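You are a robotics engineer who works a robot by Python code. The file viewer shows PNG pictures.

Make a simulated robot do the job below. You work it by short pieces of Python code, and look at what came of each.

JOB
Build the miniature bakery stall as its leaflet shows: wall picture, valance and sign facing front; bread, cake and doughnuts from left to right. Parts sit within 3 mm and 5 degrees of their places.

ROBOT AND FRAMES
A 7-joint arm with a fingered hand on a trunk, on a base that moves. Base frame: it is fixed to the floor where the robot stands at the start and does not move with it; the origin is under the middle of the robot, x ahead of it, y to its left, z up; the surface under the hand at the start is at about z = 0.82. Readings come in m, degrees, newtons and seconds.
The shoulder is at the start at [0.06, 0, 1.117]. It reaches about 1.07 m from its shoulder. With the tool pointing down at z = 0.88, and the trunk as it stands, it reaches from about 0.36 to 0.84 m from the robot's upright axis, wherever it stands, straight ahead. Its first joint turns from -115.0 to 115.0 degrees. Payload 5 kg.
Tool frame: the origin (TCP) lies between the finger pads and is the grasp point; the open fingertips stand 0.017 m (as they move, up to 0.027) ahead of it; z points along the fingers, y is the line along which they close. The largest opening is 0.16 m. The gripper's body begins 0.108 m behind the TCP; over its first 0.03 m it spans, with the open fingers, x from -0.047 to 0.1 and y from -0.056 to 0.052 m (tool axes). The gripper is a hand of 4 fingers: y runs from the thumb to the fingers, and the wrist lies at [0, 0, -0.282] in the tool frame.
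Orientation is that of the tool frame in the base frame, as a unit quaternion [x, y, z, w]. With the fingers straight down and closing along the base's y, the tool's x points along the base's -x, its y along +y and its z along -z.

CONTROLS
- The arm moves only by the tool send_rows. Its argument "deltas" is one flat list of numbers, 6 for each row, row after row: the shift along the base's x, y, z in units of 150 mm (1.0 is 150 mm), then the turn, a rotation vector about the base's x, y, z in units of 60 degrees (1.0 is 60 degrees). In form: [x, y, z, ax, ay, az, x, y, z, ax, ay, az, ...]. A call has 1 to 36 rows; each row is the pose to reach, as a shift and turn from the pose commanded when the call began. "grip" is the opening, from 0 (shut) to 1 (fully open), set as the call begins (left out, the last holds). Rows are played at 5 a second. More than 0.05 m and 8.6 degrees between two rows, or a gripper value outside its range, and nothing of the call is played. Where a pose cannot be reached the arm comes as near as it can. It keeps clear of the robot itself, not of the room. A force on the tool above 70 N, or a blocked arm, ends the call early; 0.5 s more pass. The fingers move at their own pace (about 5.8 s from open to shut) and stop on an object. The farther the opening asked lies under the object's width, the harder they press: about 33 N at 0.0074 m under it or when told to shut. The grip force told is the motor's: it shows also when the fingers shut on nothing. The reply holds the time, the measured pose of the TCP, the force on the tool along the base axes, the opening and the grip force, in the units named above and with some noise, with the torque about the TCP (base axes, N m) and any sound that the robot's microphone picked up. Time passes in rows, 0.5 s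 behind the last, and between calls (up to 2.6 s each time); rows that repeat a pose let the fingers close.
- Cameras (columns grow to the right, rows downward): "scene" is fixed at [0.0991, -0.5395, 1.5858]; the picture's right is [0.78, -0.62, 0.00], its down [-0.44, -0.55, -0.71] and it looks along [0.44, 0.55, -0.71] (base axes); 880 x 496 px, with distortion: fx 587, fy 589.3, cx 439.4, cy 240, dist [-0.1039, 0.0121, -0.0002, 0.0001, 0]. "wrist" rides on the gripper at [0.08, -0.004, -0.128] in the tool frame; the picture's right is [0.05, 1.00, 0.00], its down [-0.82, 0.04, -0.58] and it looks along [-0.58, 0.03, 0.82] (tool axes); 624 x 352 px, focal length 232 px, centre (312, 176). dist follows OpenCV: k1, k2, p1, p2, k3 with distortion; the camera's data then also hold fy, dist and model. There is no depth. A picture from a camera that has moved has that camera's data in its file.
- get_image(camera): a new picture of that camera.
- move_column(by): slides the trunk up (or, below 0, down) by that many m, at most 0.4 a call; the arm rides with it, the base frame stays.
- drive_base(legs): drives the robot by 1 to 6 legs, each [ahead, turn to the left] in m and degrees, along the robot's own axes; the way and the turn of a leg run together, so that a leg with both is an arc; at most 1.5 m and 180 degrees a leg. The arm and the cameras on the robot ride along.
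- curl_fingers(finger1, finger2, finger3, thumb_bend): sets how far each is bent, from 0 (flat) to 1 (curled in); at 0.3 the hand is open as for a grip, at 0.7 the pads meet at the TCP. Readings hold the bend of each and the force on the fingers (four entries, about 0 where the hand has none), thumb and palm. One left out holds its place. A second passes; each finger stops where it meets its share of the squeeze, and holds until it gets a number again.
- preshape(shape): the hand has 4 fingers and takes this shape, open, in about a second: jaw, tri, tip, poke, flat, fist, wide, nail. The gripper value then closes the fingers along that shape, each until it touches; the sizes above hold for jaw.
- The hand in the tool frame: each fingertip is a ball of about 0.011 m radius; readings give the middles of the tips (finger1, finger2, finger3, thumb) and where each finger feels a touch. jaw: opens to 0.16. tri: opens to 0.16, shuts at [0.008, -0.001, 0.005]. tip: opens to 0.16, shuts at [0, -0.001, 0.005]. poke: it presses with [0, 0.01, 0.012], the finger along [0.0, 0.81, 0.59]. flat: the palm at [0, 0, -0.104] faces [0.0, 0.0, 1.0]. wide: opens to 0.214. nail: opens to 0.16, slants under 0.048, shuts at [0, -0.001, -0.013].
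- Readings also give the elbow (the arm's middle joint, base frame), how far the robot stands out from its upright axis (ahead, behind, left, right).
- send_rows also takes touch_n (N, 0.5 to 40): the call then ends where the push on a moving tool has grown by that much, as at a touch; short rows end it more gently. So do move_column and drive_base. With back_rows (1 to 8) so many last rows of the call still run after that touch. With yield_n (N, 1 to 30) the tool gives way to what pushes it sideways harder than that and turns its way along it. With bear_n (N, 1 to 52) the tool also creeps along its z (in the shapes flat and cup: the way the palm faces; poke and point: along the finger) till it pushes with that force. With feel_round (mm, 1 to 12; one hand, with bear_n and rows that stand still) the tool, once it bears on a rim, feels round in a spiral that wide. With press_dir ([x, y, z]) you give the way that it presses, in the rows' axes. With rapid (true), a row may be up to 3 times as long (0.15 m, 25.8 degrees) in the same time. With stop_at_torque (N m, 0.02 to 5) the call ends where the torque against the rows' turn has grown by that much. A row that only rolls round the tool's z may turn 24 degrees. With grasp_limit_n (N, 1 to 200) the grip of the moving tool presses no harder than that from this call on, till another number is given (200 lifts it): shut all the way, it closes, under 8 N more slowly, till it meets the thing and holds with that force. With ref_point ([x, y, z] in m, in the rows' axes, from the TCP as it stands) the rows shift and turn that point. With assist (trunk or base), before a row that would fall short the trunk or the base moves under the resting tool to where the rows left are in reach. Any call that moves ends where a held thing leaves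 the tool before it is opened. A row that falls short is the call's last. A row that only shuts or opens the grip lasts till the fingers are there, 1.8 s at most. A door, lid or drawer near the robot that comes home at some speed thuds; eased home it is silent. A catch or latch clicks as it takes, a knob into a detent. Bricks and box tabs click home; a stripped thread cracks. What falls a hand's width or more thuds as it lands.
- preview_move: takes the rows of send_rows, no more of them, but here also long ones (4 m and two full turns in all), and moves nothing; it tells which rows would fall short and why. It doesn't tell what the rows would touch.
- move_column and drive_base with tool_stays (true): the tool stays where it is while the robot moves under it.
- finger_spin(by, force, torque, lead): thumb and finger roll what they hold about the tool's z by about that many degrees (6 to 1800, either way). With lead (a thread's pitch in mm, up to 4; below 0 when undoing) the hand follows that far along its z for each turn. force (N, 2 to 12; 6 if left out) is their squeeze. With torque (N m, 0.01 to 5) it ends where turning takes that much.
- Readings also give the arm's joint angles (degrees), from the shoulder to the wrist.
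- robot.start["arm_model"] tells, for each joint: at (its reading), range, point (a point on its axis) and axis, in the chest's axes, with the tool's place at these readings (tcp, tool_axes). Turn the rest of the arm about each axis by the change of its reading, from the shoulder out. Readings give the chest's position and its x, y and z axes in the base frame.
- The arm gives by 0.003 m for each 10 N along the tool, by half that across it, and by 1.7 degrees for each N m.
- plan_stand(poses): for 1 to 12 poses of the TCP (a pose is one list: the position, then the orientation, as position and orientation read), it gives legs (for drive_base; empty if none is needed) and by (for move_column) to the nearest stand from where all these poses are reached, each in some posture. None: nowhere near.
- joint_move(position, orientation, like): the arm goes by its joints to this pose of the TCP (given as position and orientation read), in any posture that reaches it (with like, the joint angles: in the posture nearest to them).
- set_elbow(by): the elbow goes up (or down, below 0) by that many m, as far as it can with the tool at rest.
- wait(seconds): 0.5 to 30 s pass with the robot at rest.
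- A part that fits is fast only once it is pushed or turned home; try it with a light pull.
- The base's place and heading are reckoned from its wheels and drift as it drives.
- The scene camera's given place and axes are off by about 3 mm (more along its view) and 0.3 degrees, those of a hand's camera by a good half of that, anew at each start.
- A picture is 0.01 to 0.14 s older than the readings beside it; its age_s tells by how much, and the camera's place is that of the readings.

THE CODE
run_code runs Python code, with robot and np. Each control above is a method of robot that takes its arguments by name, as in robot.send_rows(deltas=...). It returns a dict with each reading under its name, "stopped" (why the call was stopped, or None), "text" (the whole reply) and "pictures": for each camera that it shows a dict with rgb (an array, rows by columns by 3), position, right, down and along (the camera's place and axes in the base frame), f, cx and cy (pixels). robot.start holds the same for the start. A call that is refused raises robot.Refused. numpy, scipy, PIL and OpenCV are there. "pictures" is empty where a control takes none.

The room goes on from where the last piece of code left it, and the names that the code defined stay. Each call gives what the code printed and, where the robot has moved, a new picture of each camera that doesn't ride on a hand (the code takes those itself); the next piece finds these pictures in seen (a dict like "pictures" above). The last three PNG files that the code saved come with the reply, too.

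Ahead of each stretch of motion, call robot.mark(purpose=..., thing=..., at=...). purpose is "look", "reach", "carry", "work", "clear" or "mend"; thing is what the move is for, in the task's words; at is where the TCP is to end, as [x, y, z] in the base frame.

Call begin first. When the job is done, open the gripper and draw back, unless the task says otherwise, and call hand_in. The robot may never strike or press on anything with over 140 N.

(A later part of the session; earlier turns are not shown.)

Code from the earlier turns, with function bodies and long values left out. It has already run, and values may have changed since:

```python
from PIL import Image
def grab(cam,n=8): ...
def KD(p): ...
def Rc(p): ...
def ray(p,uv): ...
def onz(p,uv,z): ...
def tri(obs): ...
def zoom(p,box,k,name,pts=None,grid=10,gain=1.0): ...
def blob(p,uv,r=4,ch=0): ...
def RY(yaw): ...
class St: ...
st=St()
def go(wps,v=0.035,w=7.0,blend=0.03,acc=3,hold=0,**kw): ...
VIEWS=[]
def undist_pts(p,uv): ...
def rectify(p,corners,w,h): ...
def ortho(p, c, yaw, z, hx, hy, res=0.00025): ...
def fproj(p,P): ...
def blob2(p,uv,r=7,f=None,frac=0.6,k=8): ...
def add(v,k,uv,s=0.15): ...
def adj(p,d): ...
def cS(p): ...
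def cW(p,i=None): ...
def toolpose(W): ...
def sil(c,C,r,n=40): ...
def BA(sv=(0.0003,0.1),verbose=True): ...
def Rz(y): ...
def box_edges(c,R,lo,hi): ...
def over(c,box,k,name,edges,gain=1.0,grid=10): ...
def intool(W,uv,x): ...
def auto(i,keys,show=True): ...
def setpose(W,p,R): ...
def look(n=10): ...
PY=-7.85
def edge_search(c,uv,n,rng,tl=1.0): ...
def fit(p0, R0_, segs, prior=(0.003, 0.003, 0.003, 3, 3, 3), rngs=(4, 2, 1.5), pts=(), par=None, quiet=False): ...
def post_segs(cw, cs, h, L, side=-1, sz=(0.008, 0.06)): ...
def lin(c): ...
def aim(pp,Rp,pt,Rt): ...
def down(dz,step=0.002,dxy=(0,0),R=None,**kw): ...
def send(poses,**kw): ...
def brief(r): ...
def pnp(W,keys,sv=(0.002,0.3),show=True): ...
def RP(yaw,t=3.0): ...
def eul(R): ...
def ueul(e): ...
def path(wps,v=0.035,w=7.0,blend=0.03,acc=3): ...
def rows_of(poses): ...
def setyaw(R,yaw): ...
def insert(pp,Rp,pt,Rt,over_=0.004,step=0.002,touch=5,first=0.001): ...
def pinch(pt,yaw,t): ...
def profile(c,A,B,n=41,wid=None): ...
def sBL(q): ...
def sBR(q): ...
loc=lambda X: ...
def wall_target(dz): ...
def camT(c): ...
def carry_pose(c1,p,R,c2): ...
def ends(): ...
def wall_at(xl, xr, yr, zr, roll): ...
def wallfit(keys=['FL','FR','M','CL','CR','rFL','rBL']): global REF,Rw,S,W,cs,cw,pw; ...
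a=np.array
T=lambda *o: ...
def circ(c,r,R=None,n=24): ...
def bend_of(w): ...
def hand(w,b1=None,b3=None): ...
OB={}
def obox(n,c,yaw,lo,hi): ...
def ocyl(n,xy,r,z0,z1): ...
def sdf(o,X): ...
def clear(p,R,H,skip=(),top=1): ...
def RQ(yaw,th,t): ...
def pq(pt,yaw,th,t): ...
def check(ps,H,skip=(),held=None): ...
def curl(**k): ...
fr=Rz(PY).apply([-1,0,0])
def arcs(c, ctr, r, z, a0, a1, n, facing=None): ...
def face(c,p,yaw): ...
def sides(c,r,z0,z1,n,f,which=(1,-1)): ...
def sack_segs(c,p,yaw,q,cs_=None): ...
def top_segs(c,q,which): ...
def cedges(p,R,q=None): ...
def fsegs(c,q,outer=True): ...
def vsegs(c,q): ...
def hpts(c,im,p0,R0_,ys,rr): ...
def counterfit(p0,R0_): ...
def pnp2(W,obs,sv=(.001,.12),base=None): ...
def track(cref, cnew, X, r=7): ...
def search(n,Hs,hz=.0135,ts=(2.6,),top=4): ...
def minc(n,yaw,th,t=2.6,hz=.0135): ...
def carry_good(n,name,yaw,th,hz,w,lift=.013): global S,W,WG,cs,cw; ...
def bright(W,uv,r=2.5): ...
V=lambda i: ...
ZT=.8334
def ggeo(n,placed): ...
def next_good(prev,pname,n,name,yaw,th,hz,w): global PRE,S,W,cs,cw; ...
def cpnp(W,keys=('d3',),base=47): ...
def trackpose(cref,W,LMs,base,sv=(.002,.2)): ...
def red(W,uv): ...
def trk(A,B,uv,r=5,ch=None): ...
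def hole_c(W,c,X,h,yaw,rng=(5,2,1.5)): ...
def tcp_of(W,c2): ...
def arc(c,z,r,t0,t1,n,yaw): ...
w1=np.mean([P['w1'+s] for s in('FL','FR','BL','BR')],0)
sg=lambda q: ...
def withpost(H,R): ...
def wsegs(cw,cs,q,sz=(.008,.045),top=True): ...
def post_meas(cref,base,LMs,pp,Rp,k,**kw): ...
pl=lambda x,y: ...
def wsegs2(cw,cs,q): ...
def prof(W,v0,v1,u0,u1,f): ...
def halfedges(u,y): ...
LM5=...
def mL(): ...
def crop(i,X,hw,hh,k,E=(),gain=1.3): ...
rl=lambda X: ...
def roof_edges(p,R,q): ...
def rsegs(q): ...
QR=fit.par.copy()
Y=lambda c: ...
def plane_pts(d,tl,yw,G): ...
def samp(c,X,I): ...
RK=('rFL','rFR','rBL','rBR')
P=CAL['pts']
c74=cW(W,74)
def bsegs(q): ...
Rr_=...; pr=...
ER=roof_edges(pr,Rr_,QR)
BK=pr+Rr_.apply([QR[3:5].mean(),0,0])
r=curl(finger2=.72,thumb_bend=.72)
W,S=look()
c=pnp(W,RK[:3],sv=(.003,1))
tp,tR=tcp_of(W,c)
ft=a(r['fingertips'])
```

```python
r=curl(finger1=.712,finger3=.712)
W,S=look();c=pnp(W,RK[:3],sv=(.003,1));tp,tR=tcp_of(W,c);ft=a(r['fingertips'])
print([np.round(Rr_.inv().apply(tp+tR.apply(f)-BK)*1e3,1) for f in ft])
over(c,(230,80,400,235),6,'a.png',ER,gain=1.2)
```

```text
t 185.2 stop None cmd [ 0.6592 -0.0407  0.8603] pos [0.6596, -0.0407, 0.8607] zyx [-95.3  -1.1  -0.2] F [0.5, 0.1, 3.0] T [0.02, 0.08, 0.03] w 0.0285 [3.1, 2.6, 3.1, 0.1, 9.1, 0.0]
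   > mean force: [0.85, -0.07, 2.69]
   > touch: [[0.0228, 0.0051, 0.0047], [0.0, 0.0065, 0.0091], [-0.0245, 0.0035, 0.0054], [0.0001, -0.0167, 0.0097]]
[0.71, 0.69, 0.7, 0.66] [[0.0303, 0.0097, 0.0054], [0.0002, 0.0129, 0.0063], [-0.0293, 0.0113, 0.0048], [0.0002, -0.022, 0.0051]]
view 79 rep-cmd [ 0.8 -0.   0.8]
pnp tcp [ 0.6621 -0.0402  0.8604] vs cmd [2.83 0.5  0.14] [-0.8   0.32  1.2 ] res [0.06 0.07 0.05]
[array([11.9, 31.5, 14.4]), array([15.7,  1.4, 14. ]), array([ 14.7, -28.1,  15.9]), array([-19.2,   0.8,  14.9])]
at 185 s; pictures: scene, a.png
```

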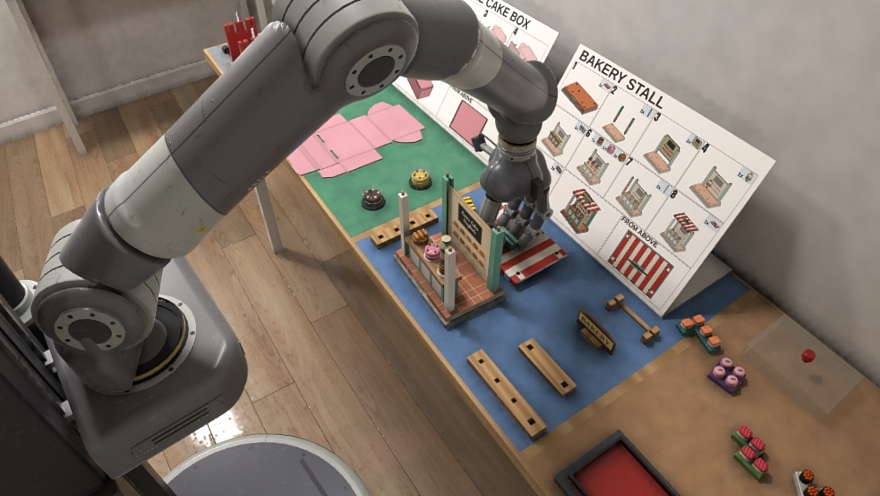

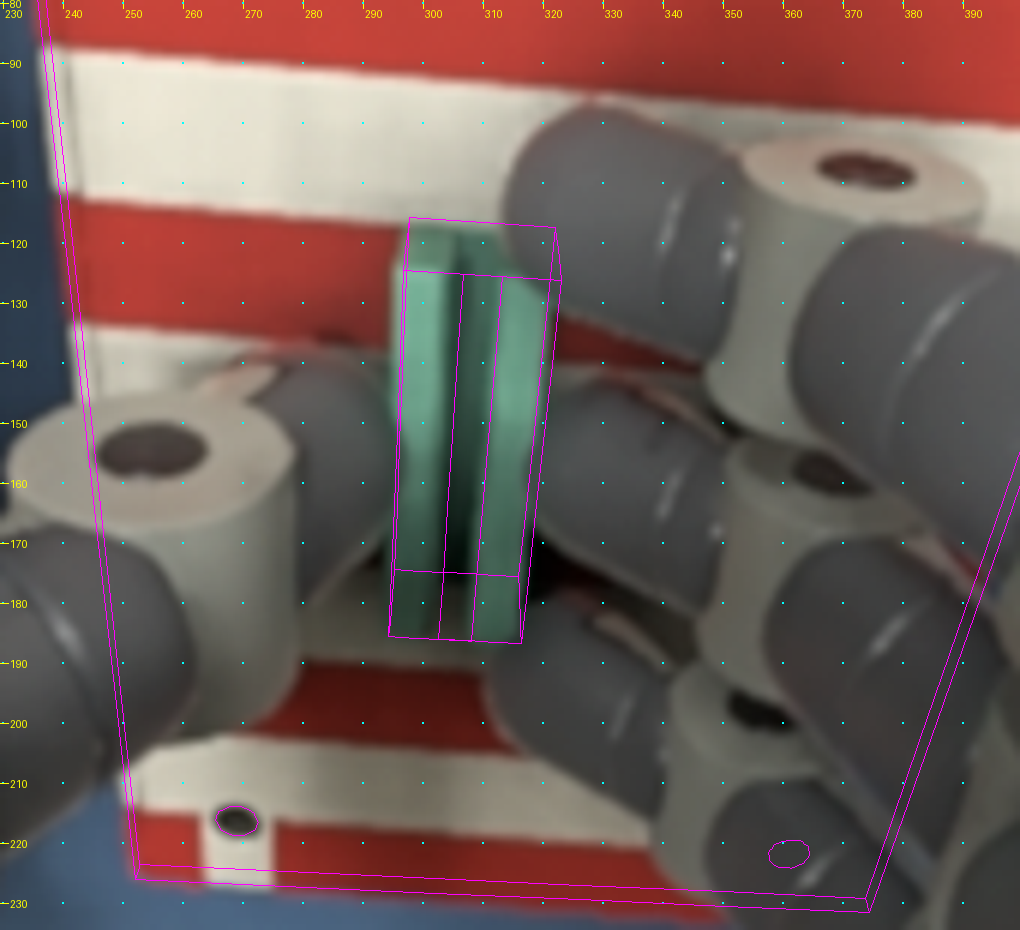

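```python
cs=cS(VIEWS[74][1]);c64=cW(V(64),64);c73=cW(V(73),73)
c69=pnp2(V(69),[track(cW(V(62),62),cW(V(69)),X,5) for X in(pl(-.014,.012),pl(-.015,0),pl(-.015,-.029))]+[track(c64,cW(V(69)),X,6) for X in(np.r_[P['km'][:2],ZT],np.r_[P['dm'][:2],ZT]+[0,.002,0],pl(-.014,-.156),np.r_[w1[:2],.8338])],sv=(.002,.2))
c72=trackpose(c69,V(72),LM5,None)
PIN={k:P[k]+Rz(PY).apply([0,{'BL':.0014,'BR':-.0014}.get(k,0),.141]) for k in('FL','FR','BL','BR')}
def pinE(k):return circ(PIN[k],.00275,None,16)+circ(PIN[k]-[0,0,.007],.00275,None,16)
rows=[]
for k in PIN:
    ims=[]
    for c in(cs,c64,c69,c72,c73,cW(V(57),57),cW(V(47),47)):
        u=fproj(c,PIN[k]-[0,0,.003])[0];d=np.dot(PIN[k]-c['position'],c['along']);h=int(np.clip(.012*c['f']/max(d,.01),8,28));u=np.round(u).astype(int)
        ims.append(over(c,(u[0]-h,u[1]-h,u[0]+h,u[1]+h),int(np.ceil(110/h)),None,pinE(k),gain=1.4,grid=0).resize((220,220)) if d>0 and -5<u[0]<c['rgb'].shape[1] and -5<u[1]<c['rgb'].shape[0] else Image.new('RGB',(220,220)))
    rows.append(np.hstack(ims))
Image.fromarray(np.vstack(rows)).save('a.png')
```

```text
pnp [ 0.04 -1.88  1.09] [-0.   -0.14 -0.11] res [1.16 0.26 0.21 0.07 0.1  0.09 1.11]
pnp [ 0.66 -1.28  0.34] [ 0.02 -0.12 -0.08] res [1.01 0.32 0.08 0.27 0.41 1.19 0.22 0.05 0.22 0.26 0.16]
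tcp-cmd [-0.71  1.13 -0.92]
at 185 s; pictures: a.png
```

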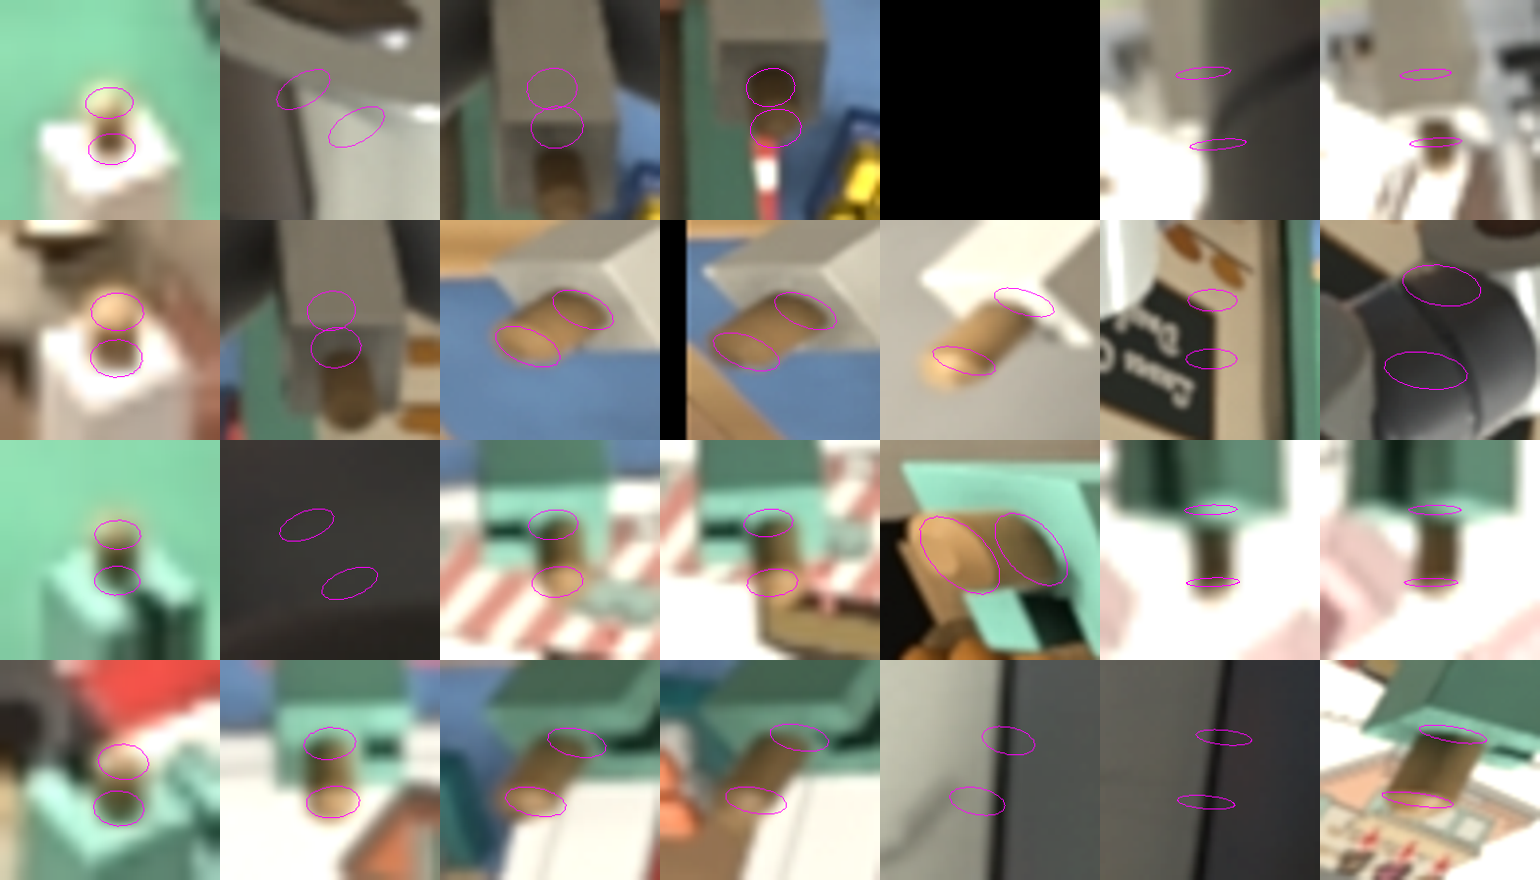

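```python
for k in PIN:PIN[k][2]=.9845
HOL={'rFL':(-.0419,.072,0),'rFR':(-.0419,-.072,0),'rBL':(.0419,.0734,0),'rBR':(.0419,-.0734,0)}
def roof_fit(c,p0,R0_,keys=('rFL','rBL','rFR'),quiet=False,cs=None,extra=()):
    p,R=p0,R0_
    for it in range(2):
        pts=[]
        for k in keys:
            X=p+R.apply(HOL[k]);rr=.0062*232/np.dot(X-c['position'],c['along']);b=blob2(c,fproj(c,X)[0],rr);b=blob2(c,b,rr);pts.append((c,HOL[k],b,.15))
        sg=lambda q:[(c,(q[0],.012,0),(q[0],.08,0),12),(c,(q[0],-.082,0),(q[0],-.05,0),5),(c,(q[1],.04,0),(q[1],.08,0),10),(c,(-.052,-.086,0),(.02,-.086,0),10),(c,(.02,.086,0),(.05,.086,0),6)]+\
            [(c,(-.05,-.086+.172/11*j,0),(x1,-.086+.172/11*j,0),8) for j,x1 in((9,.05),(8,.0),(2,.0))]+[(c,(-.03,-.086+.172/11*j,0),(x1,-.086+.172/11*j,0),8) for j,x1 in((10,.03),(1,.015))]+list(extra)
        p,R=fit(p,R,sg,prior=(.003,.003,.003,3,3,3),pts=pts,par=[(-.058,.0005),(.058,.0005)],rngs=(3,1.5) if it==0 else (1.5,),quiet=quiet or it==0)
    return p,R
def inhand(W,p,R):
    tp,tR=W['cmd'];return np.round(Rz(eul(tR)[0]+90).inv().apply(p-tp)*1e3,2),np.round((Rz(eul(tR)[0]+90).inv()*R).as_euler('xyz',degrees=True),2)
p74,R74=roof_fit(c74,pr,Rr_)
p79,R79=carry_pose(c,pr,Rr_,cW(V(79)));p79,R79=roof_fit(cW(V(79)),pr+[-.002,0,0],Rz(-1)*Rr_);print(inhand(V(79),p79,R79))
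TG=np.mean(list(PIN.values()),0);print(TG,[np.round(Rz(PY).inv().apply(PIN[k]-TG)*1e3,1) for k in PIN])
robot.mark(purpose='carry',thing='roof',at=list(np.r_[TG[:2]+Rz(PY).apply([-.009,0,0])[:2],1.0]))
p=st.p.copy();r=send([(p+[0,0,z],st.R) for z in(.003,.009,.017,.024,.028)]);print(r['fingertips'])
W,S=look();cw=cW(W);p1,R1=carry_pose(cW(V(79)),p79,R79,cw);p80,R80=roof_fit(cw,p1,R1);print(inhand(W,p80,R80))
E=roof_edges(p80,R80,QR);over(cw,(200,0,470,250),4,'a.png',E,gain=1.1);over(cS(S),(440,160,590,300),7,'c.png',E,gain=1.2)
```

```text
fit p [ 0.6712 -0.0423  0.8406] +- [0.08 0.04 0.13] rot xyz [ 0.03 -0.23 -5.26] +- [0.12 0.3  0.05] par [-0.0587  0.058 ]
 res [(12, 0.02, 0.13), (3, -0.02, 0.19), 0, (10, 0.01, 0.32), (4, -0.01, 0.27), (8, -0.39, 0.09), (8, 0.02, 0.1), (8, -0.02, 0.26), (8, 0.08, 0.1), (8, -0.19, 0.11), (2, 0.14, 0.29), (2, 0.55, 0.38), (2, 0.19, 0.35)]
fit p [ 0.6681 -0.0427  0.841 ] +- [0.08 0.04 0.12] rot xyz [-0.31 -3.   -6.3 ] +- [0.11 0.27 0.05] par [-0.0587  0.058 ]
 res [(12, -0.01, 0.16), (3, 0.11, 0.12), 0, (10, 0.04, 0.29), (6, 0.07, 0.14), (8, -0.39, 0.1), (8, 0.02, 0.09), (7, 0.02, 0.11), (8, 0.01, 0.08), (8, -0.16, 0.09), (2, 0.14, 0.3), (2, 0.53, 0.36), (2, 0.16, 0.37)]
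(array([  9.05,  -1.16, -19.28]), array([ 0.02, -3.01, -1.01]))
[ 0.5289 -0.0301  0.9845] [array([-41.9,  72. ,   0. ]), array([-41.9, -72.1,   0. ]), array([41.9, 73.4,  0. ]), array([ 42. , -73.3,   0. ])]
t 186.5 stop None cmd [ 0.6592 -0.0407  0.8883] pos [0.6587, -0.0405, 0.8881] zyx [-95.3  -1.2  -0.1] F [-0.1, -0.3, -1.1] T [-0.02, 0.0, 0.01] w 0.0288 [2.5, 2.2, 2.4, 0.1, 5.4, 0.1]
   > touch: [[0.0226, 0.0033, 0.0051], [0.0001, 0.005, 0.0085], [-0.0251, 0.002, 0.0056], [-0.0007, -0.0139, 0.0063]]
[[0.0304, 0.0081, 0.0043], [0.0002, 0.0129, 0.0063], [-0.03, 0.0099, 0.0053], [-0.0003, -0.0225, 0.0048]]
view 80 rep-cmd [0.5 0.2 1.3]
fit p [ 0.6678 -0.0431  0.8692] +- [0.09 0.04 0.11] rot xyz [-0.57 -5.98 -7.7 ] +- [0.1  0.28 0.06] par [-0.0587  0.058 ]
 res [(12, -0.01, 0.13), (4, -0.01, 0.36), 0, (10, 0.06, 0.3), (6, -0.21, 0.23), (8, -0.3, 0.11), (8, 0.11, 0.18), (7, -0.14, 0.27), (8, 0.12, 0.08), (8, -0.15, 0.09), (2, 0.22, 0.19), (2, 0.77, 0.76), (2, -0.04, 0.55)]
(array([  8.78,  -1.61, -19.07]), array([ 0.24, -6.  , -2.41]))
at 187 s; pictures: scene, a.png, c.png
```

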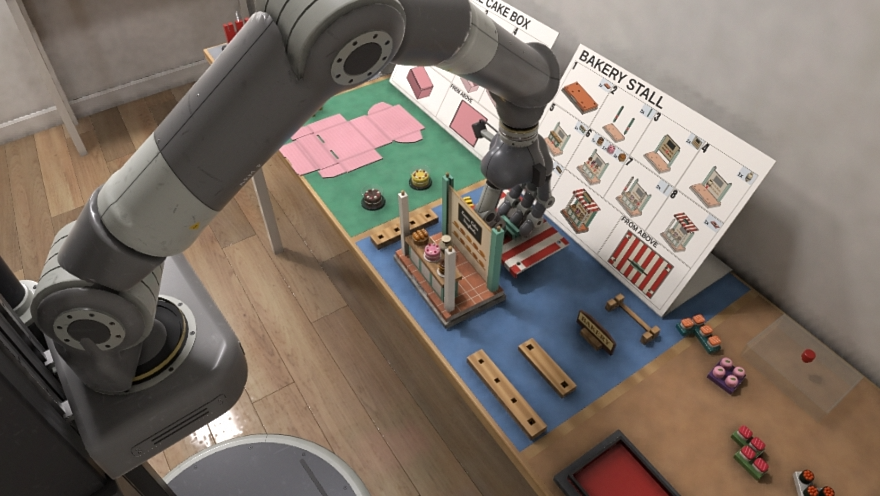

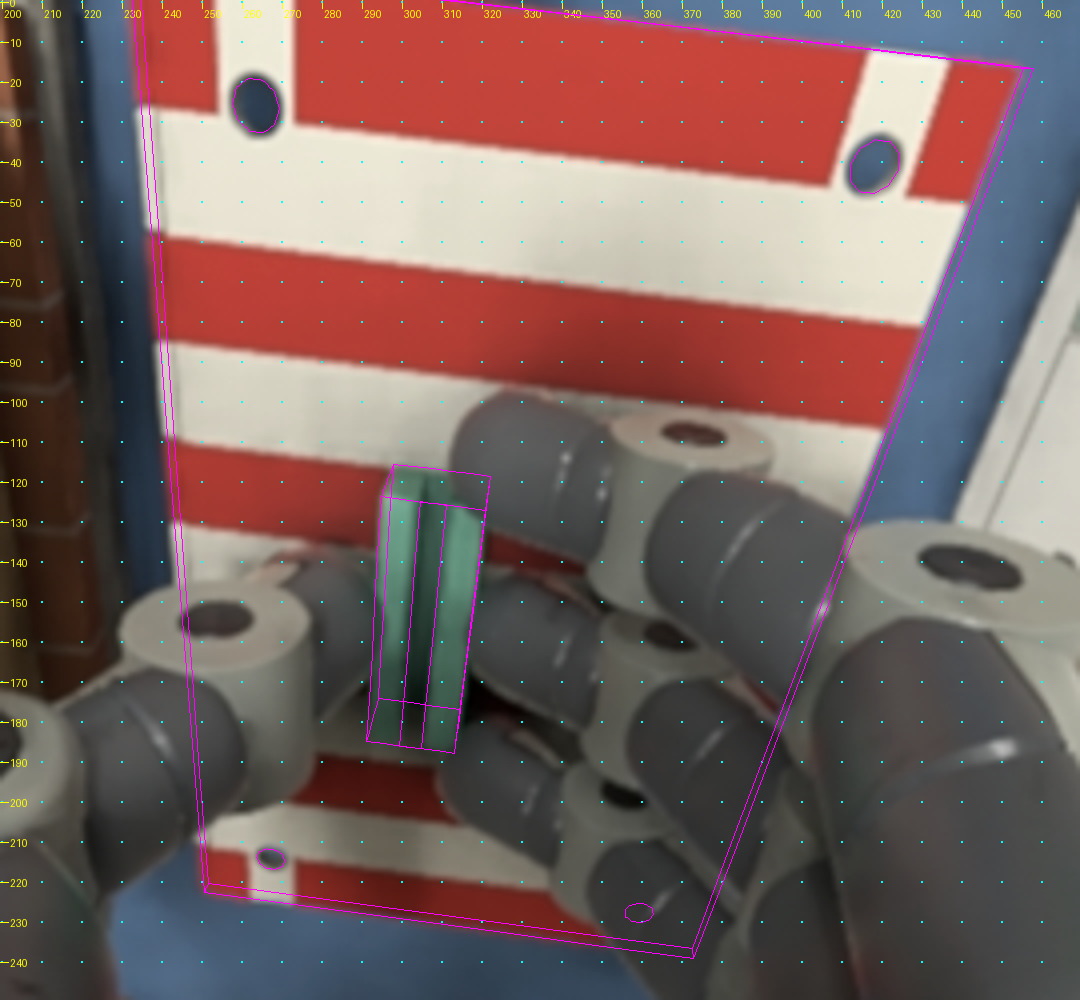

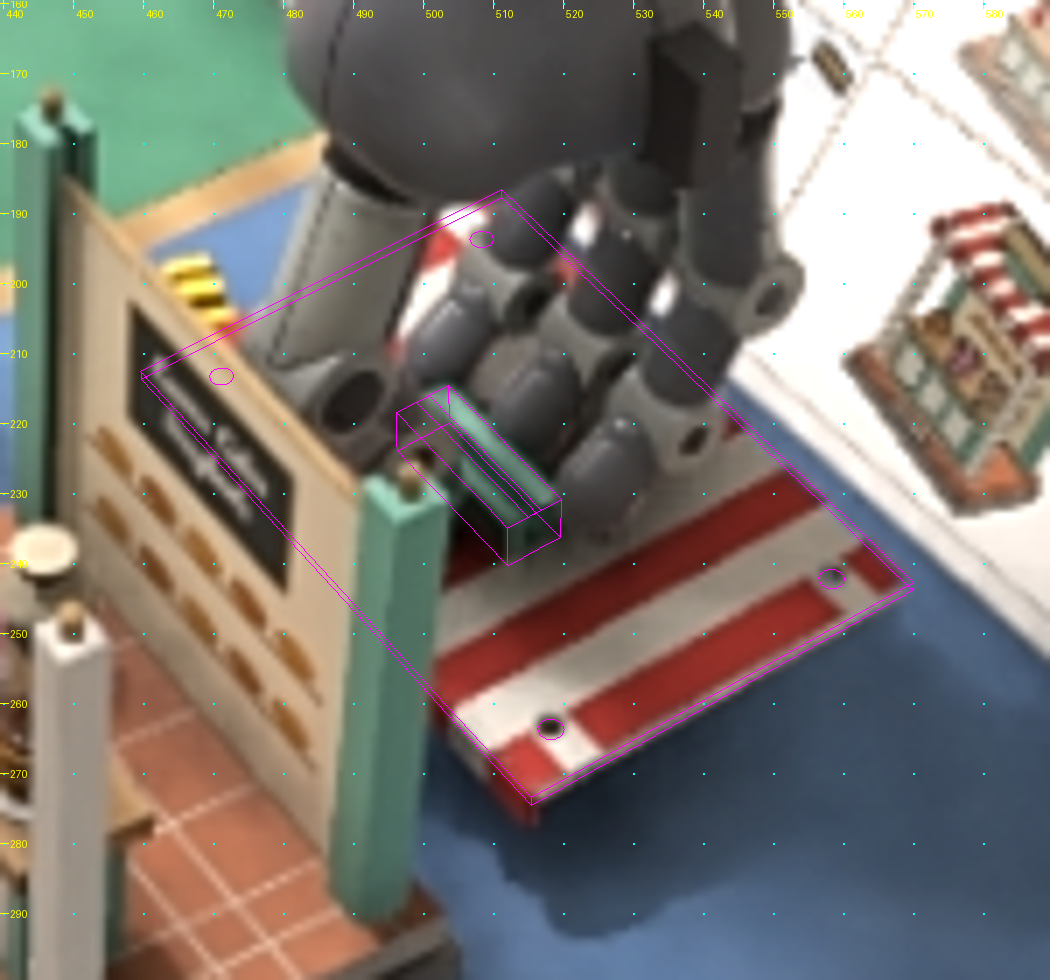

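```python
def roofH(pR,RR):
    L=[(x,y,-.0015) for x in np.linspace(-.056,.056,15) for y in np.linspace(-.084,.084,29)]+[(-.056,y,z) for y in np.linspace(-.084,.084,57) for z in(-.007,-.013)]
    C=st.R.inv().apply(pR+RR.apply(L)-st.p);H=hand(.012);return np.vstack([H[0],C]),np.r_[H[1],[.002]*len(C)],H[2]+['roof']*len(C)
OB.pop('roof');OB.pop('block')
up,uR=aim(p80,R80,np.r_[p80[:2]+fr[:2]*.004,1.012],Rz(PY));print(up,eul(uR))
ps=path([(up,uR)],v=.032,acc=2);c_,ok=check(ps,roofH(p80,R80));assert ok and c_>4
r=send(ps);print(r['fingertips'])
W,S=look();cw=cW(W);p1,R1=carry_pose(cW(V(80)),p80,R80,cw);p81,R81=roof_fit(cw,p1,R1);print(inhand(W,p81,R81))
E=roof_edges(p81,R81,QR);over(cw,(0,0,624,352),2,'a.png',E+sum([pinE(k) for k in PIN],[]),gain=1.1,grid=50);over(cS(S),(380,100,600,300),5,'c.png',E,gain=1.2)
```

```text
[ 0.6573 -0.0403  1.0319] [-95.456   0.011  -5.009]
rows 7 least clearance (12.4, 'wall', 'th0', 0) reach True
t 188.3 stop None cmd [ 0.6573 -0.0403  1.0319] pos [0.6582, -0.041, 1.0325] zyx [-95.2   4.8   0.6] F [-0.2, 0.3, -0.4] T [-0.01, 0.01, -0.01] w 0.0288 [2.6, 2.3, 2.2, 0.1, 5.3, 0.1]
   > touch: [[0.0223, 0.0048, 0.0058], [-0.0002, 0.0046, 0.0085], [-0.0257, 0.0016, 0.0048], [0.0006, -0.013, 0.006]]
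[[0.0304, 0.0081, 0.0043], [0.0002, 0.0129, 0.0063], [-0.03, 0.0099, 0.0053], [-0.0003, -0.0225, 0.0048]]
view 81 rep-cmd [-0.1 -0.5  1.9]
fit p [ 0.6639 -0.0426  1.0119] +- [0.09 0.04 0.12] rot xyz [-0.08  0.26 -8.03] +- [0.11 0.32 0.06] par [-0.0586  0.0576]
 res [(12, -0.01, 0.27), (4, -0.19, 0.37), (5, -0.02, 0.64), (10, -0.0, 0.32), (6, -0.2, 0.31), (8, -0.35, 0.08), (8, 0.16, 0.15), (7, -0.04, 0.18), (8, 0.09, 0.09), (8, -0.16, 0.09), (2, 0.2, 0.23), (2, 0.64, 0.64), (2, 0.44, 0.78)]
(array([  6.75,  -1.67, -19.94]), array([-0.11,  0.24, -2.57]))
at 188 s; pictures: scene, a.png, c.png
```

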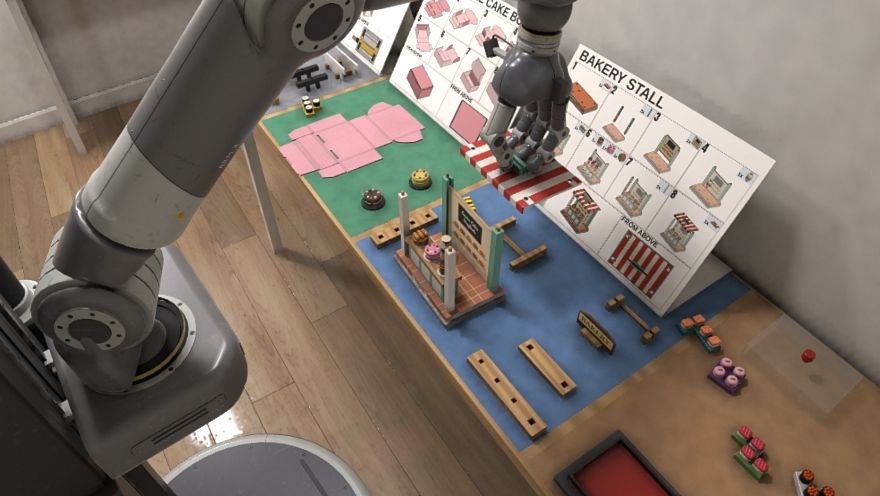

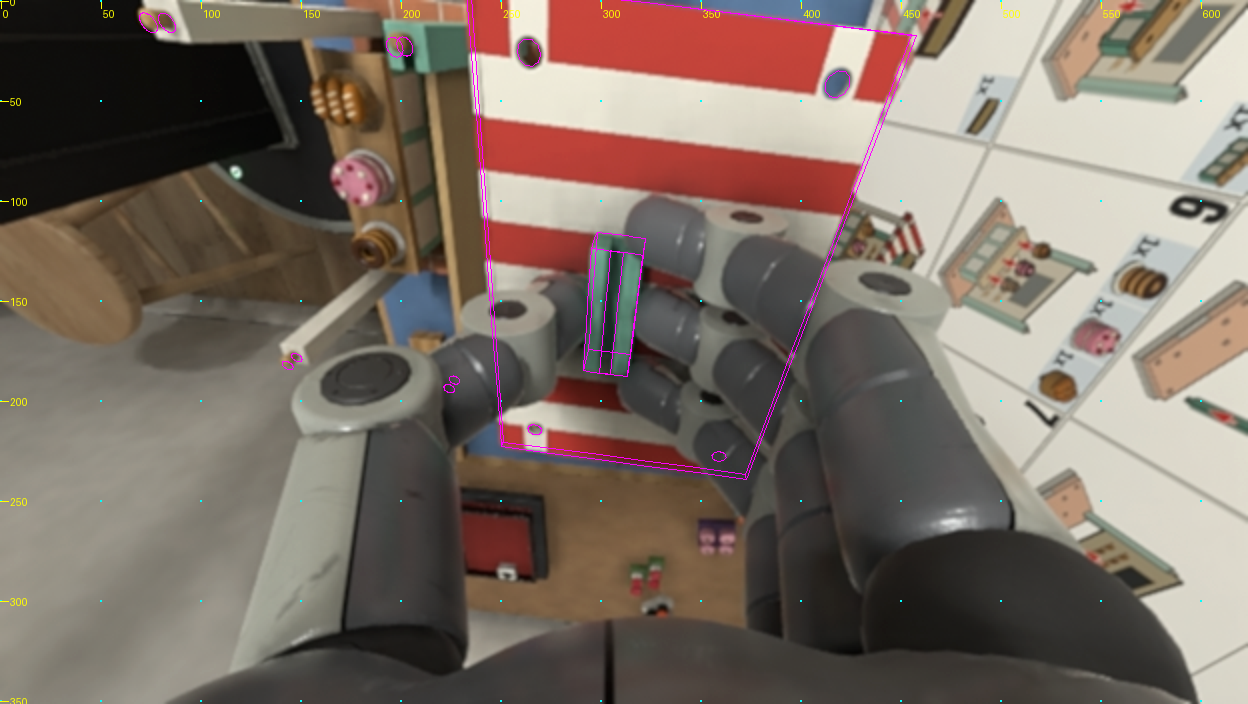

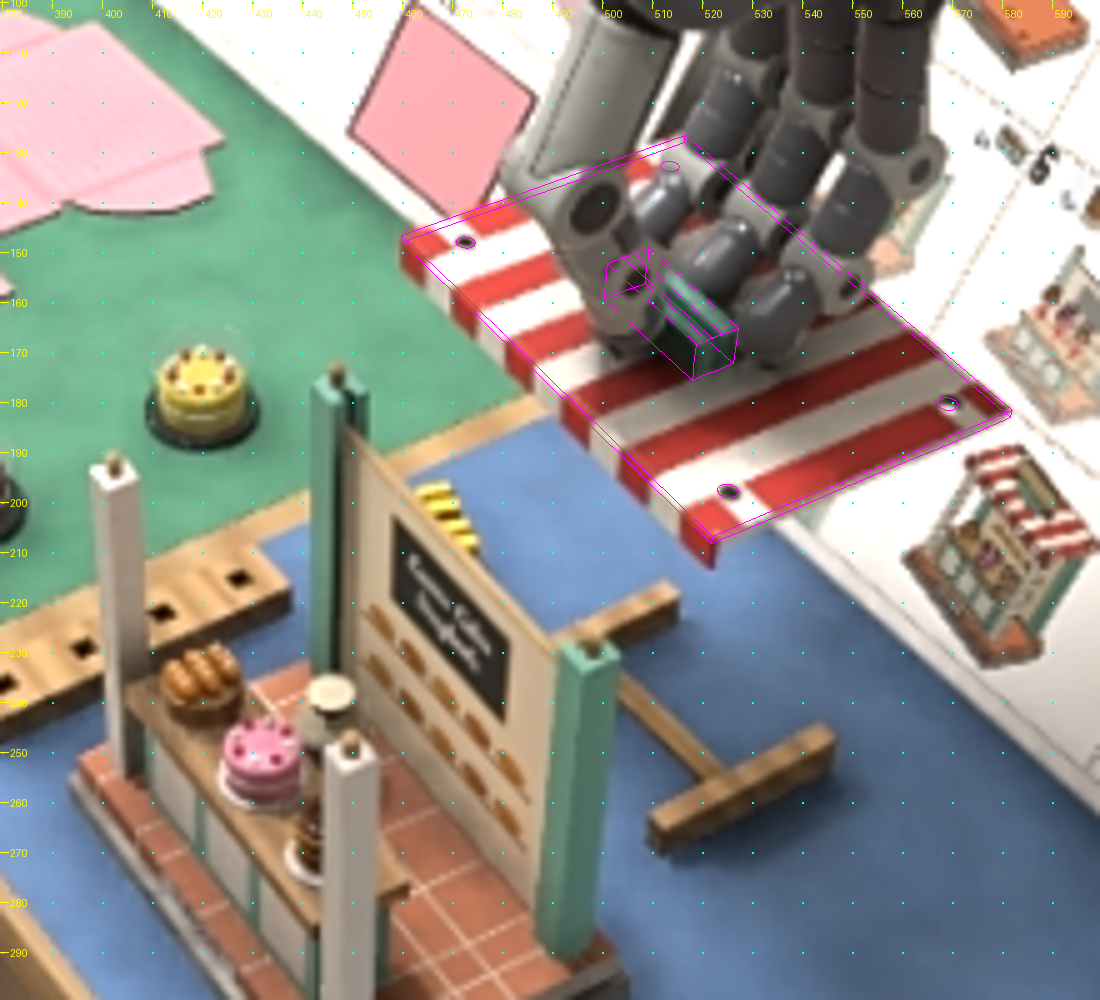

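```python
hp,hR=aim(p81,R81,np.r_[TG[:2],.9925],Rz(PY));print(hp,eul(hR))
ps=path([(np.r_[hp[:2]+fr[:2]*.001,st.p[2]],hR,.012),(hp,hR)],v=.024);c_,ok=check(ps,roofH(p81,R81));assert ok and c_>3
r=send(ps+[ps[-1]]);print(r['fingertips'])
W,S=look();cw=cW(W);cs=cS(S);p1,R1=carry_pose(cW(V(81)),p81,R81,cw);p82,R82=roof_fit(cw,p1,R1);print(inhand(W,p82,R82),(p82-TG)*1e3)
EPI=sum([circ(PIN[k],.0025,None,16) for k in PIN],[])
E=roof_edges(p82,R82,QR);over(cw,(0,0,624,352),2,'a.png',E+EPI,gain=1.1,grid=50);over(cs,(370,130,530,290),7,'c.png',E,gain=1.2)
def holeview(cw,p,R):
    ims=[]
    for k in('rFL','rBL','rFR'):
        u=np.round(fproj(cw,p+R.apply(HOL[k]))[0]).astype(int);b=(u[0]-14,u[1]-14,u[0]+14,u[1]+14);ims.append(np.vstack([zoom(cw,b,16,None,gain=2.0,grid=5),over(cw,b,16,None,EPI,gain=1.2,grid=5)]))
    Image.fromarray(np.hstack(ims)).save('b.png')
holeview(cw,p82,R82)
```

```text
[ 0.5222 -0.0279  1.0124] [-95.278    0.1127  -4.7613]
rows 10 least clearance (4.3, 'BL', 'roof', 9) reach True
t 190.9 stop None cmd [ 0.5222 -0.0279  1.0124] pos [0.5221, -0.027, 1.0136] zyx [-95.3   4.8   0.7] F [0.1, -0.8, -0.2] T [-0.04, 0.0, -0.01] w 0.0288 [2.5, 2.2, 2.2, 0.0, 5.4, 0.0]
   > touch: [[0.0222, 0.0039, 0.005], [0.0, 0.0049, 0.0086], [-0.026, 0.0017, 0.0046], [0.0003, -0.0132, 0.006]]
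[[0.0304, 0.0081, 0.0043], [0.0002, 0.0129, 0.0063], [-0.03, 0.0099, 0.0053], [-0.0003, -0.0225, 0.0048]]
view 82 rep-cmd [1.7 0.2 2.1]
fit p [ 0.529  -0.0302  0.9926] +- [0.09 0.04 0.12] rot xyz [-0.11 -0.59 -7.81] +- [0.11 0.31 0.06] par [-0.0588  0.058 ]
 res [(12, 0.01, 0.12), (3, -0.18, 0.5), 0, (9, 0.04, 0.29), (6, -0.15, 0.39), (8, -0.37, 0.06), (8, 0.11, 0.15), (7, -0.1, 0.19), (8, 0.06, 0.08), (8, -0.12, 0.07), (2, 0.21, 0.3), (2, 0.58, 0.5), (2, 0.35, 0.62)]
(array([  6.94,  -1.63, -19.81]), array([-0.03, -0.6 , -2.53])) [ 0.1023 -0.0096  8.0966]
at 191 s; pictures: scene, a.png, c.png, b.png
```

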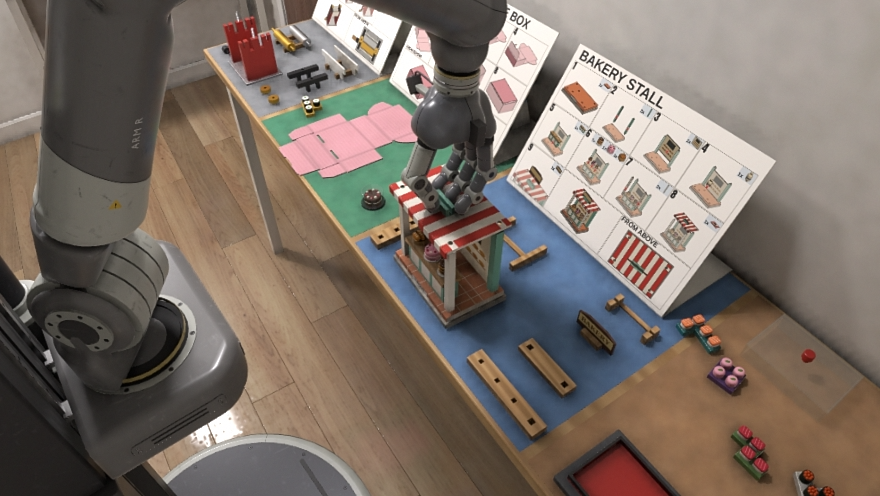

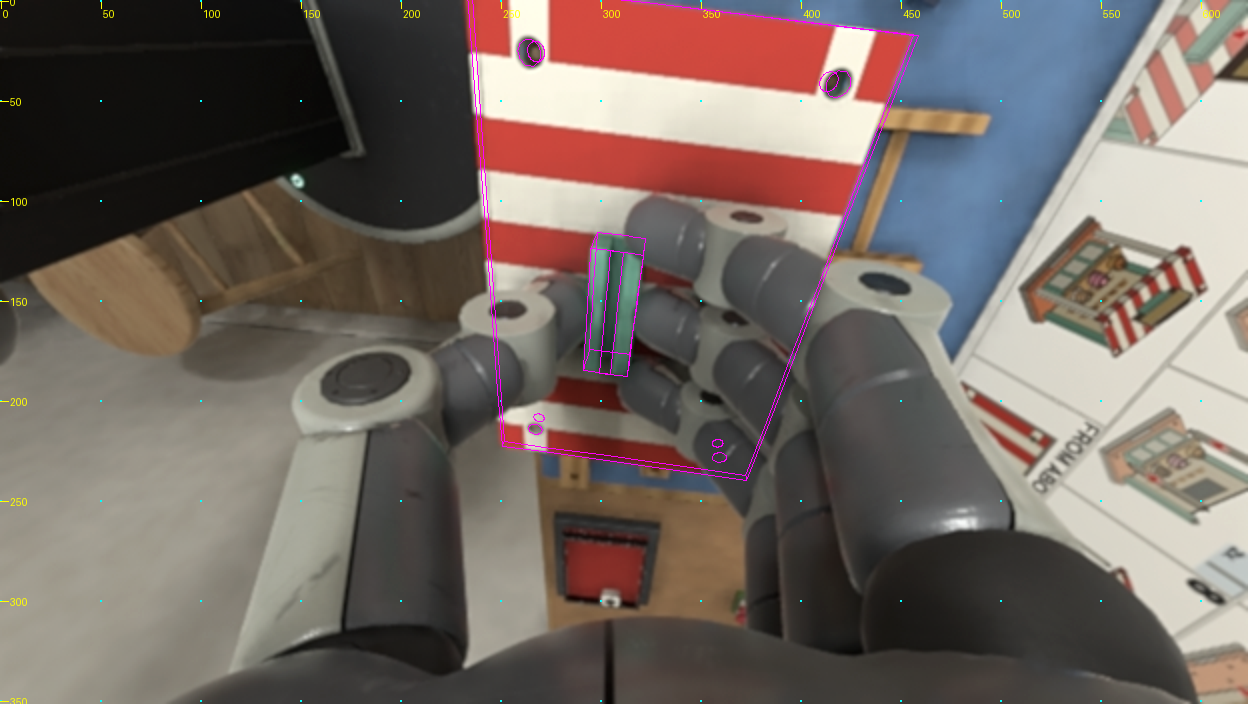

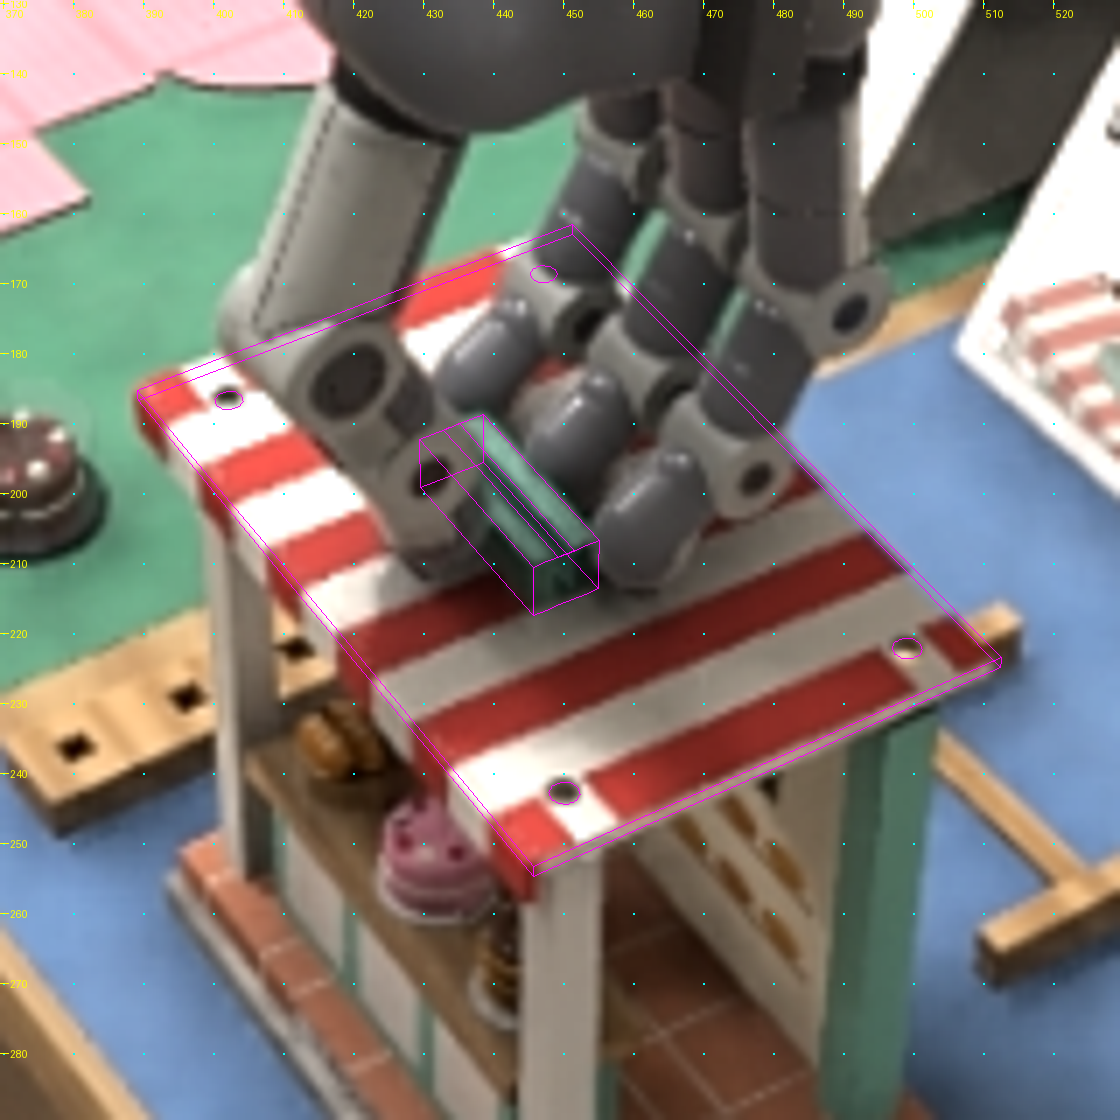

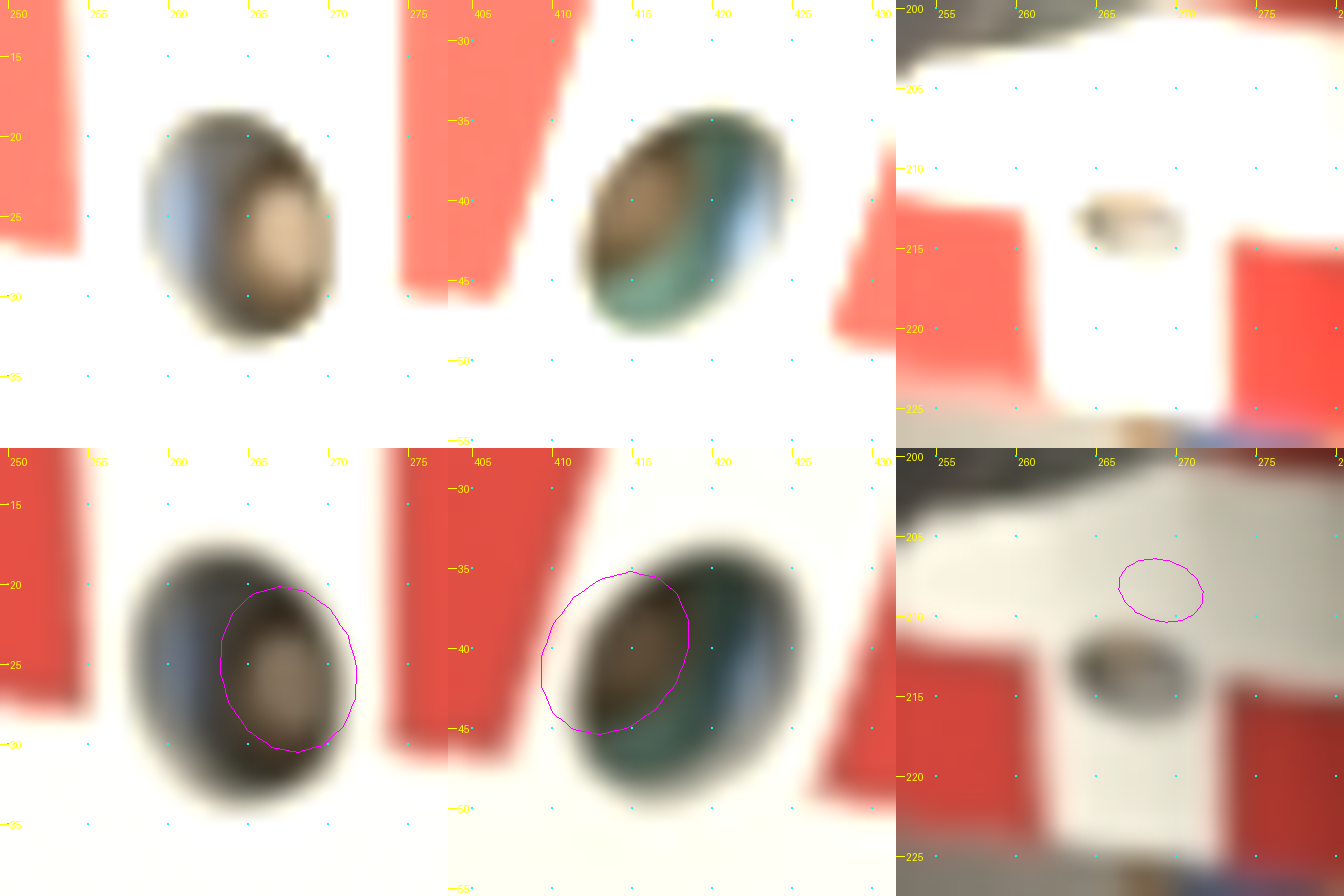

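```python
p=st.p.copy();R2=RP(eul(st.R)[0],-5.05);t_=p[:2]+[.0001,0]
r=send([(np.r_[t_,p[2]-z],R2) for z in np.arange(.002,.0165,.002)],touch_n=2.0);print(r['fingertips'])
W,S=look();cw=cW(W);cs=cS(S);p1,R1=carry_pose(cW(V(82)),p82,R82,cw);p83,R83=roof_fit(cw,p1,R1,keys=());print(inhand(W,p83,R83),(p83-TG)*1e3)
E=roof_edges(p83,R83,QR);zoom(cs,(370,150,530,330),6,'c.png',gain=1.2);holeview(cw,p83,R83)
```

```text
t 192.8 stop stopped in row 7: the force on the tool changed by as much as was aske cmd [ 0.5223 -0.0279  1.0029] pos [0.5224, -0.0258, 1.0029] zyx [-95.3   4.8   0.7] F [-0.9, 0.6, 0.8] T [0.02, -0.01, 0.02] w 0.0288 [2.4, 2.2, 2.4, 0.1, 5.6, 0.1]
   > touch: [[0.0218, 0.0039, 0.0047], [0.0006, 0.0042, 0.0078], [-0.0259, 0.0018, 0.0047], [-0.0005, -0.0124, 0.0069]]
[[0.0304, 0.0081, 0.0043], [0.0001, 0.0123, 0.0057], [-0.03, 0.0099, 0.0053], [-0.0003, -0.0225, 0.0048]]
view 83 rep-cmd [0.4 0.1 0.2]
fit p [ 0.5281 -0.0301  0.9834] +- [0.52 0.09 0.28] rot xyz [-0.06  0.3  -7.96] +- [0.2  0.29 0.09] par [-0.058  0.058]
 res [(12, -0.01, 0.12), (3, -0.15, 0.37), 0, (10, 0.07, 0.26), (6, -0.13, 0.36), (8, -0.28, 0.1), (8, 0.21, 0.14), (7, -0.04, 0.34), (8, 0.1, 0.08), (8, -0.19, 0.06)]
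(array([  5.98,  -1.69, -19.46]), array([-0.1 ,  0.29, -2.69])) [-0.7559  0.0279 -1.0789]
at 193 s; pictures: scene, c.png, b.png
```

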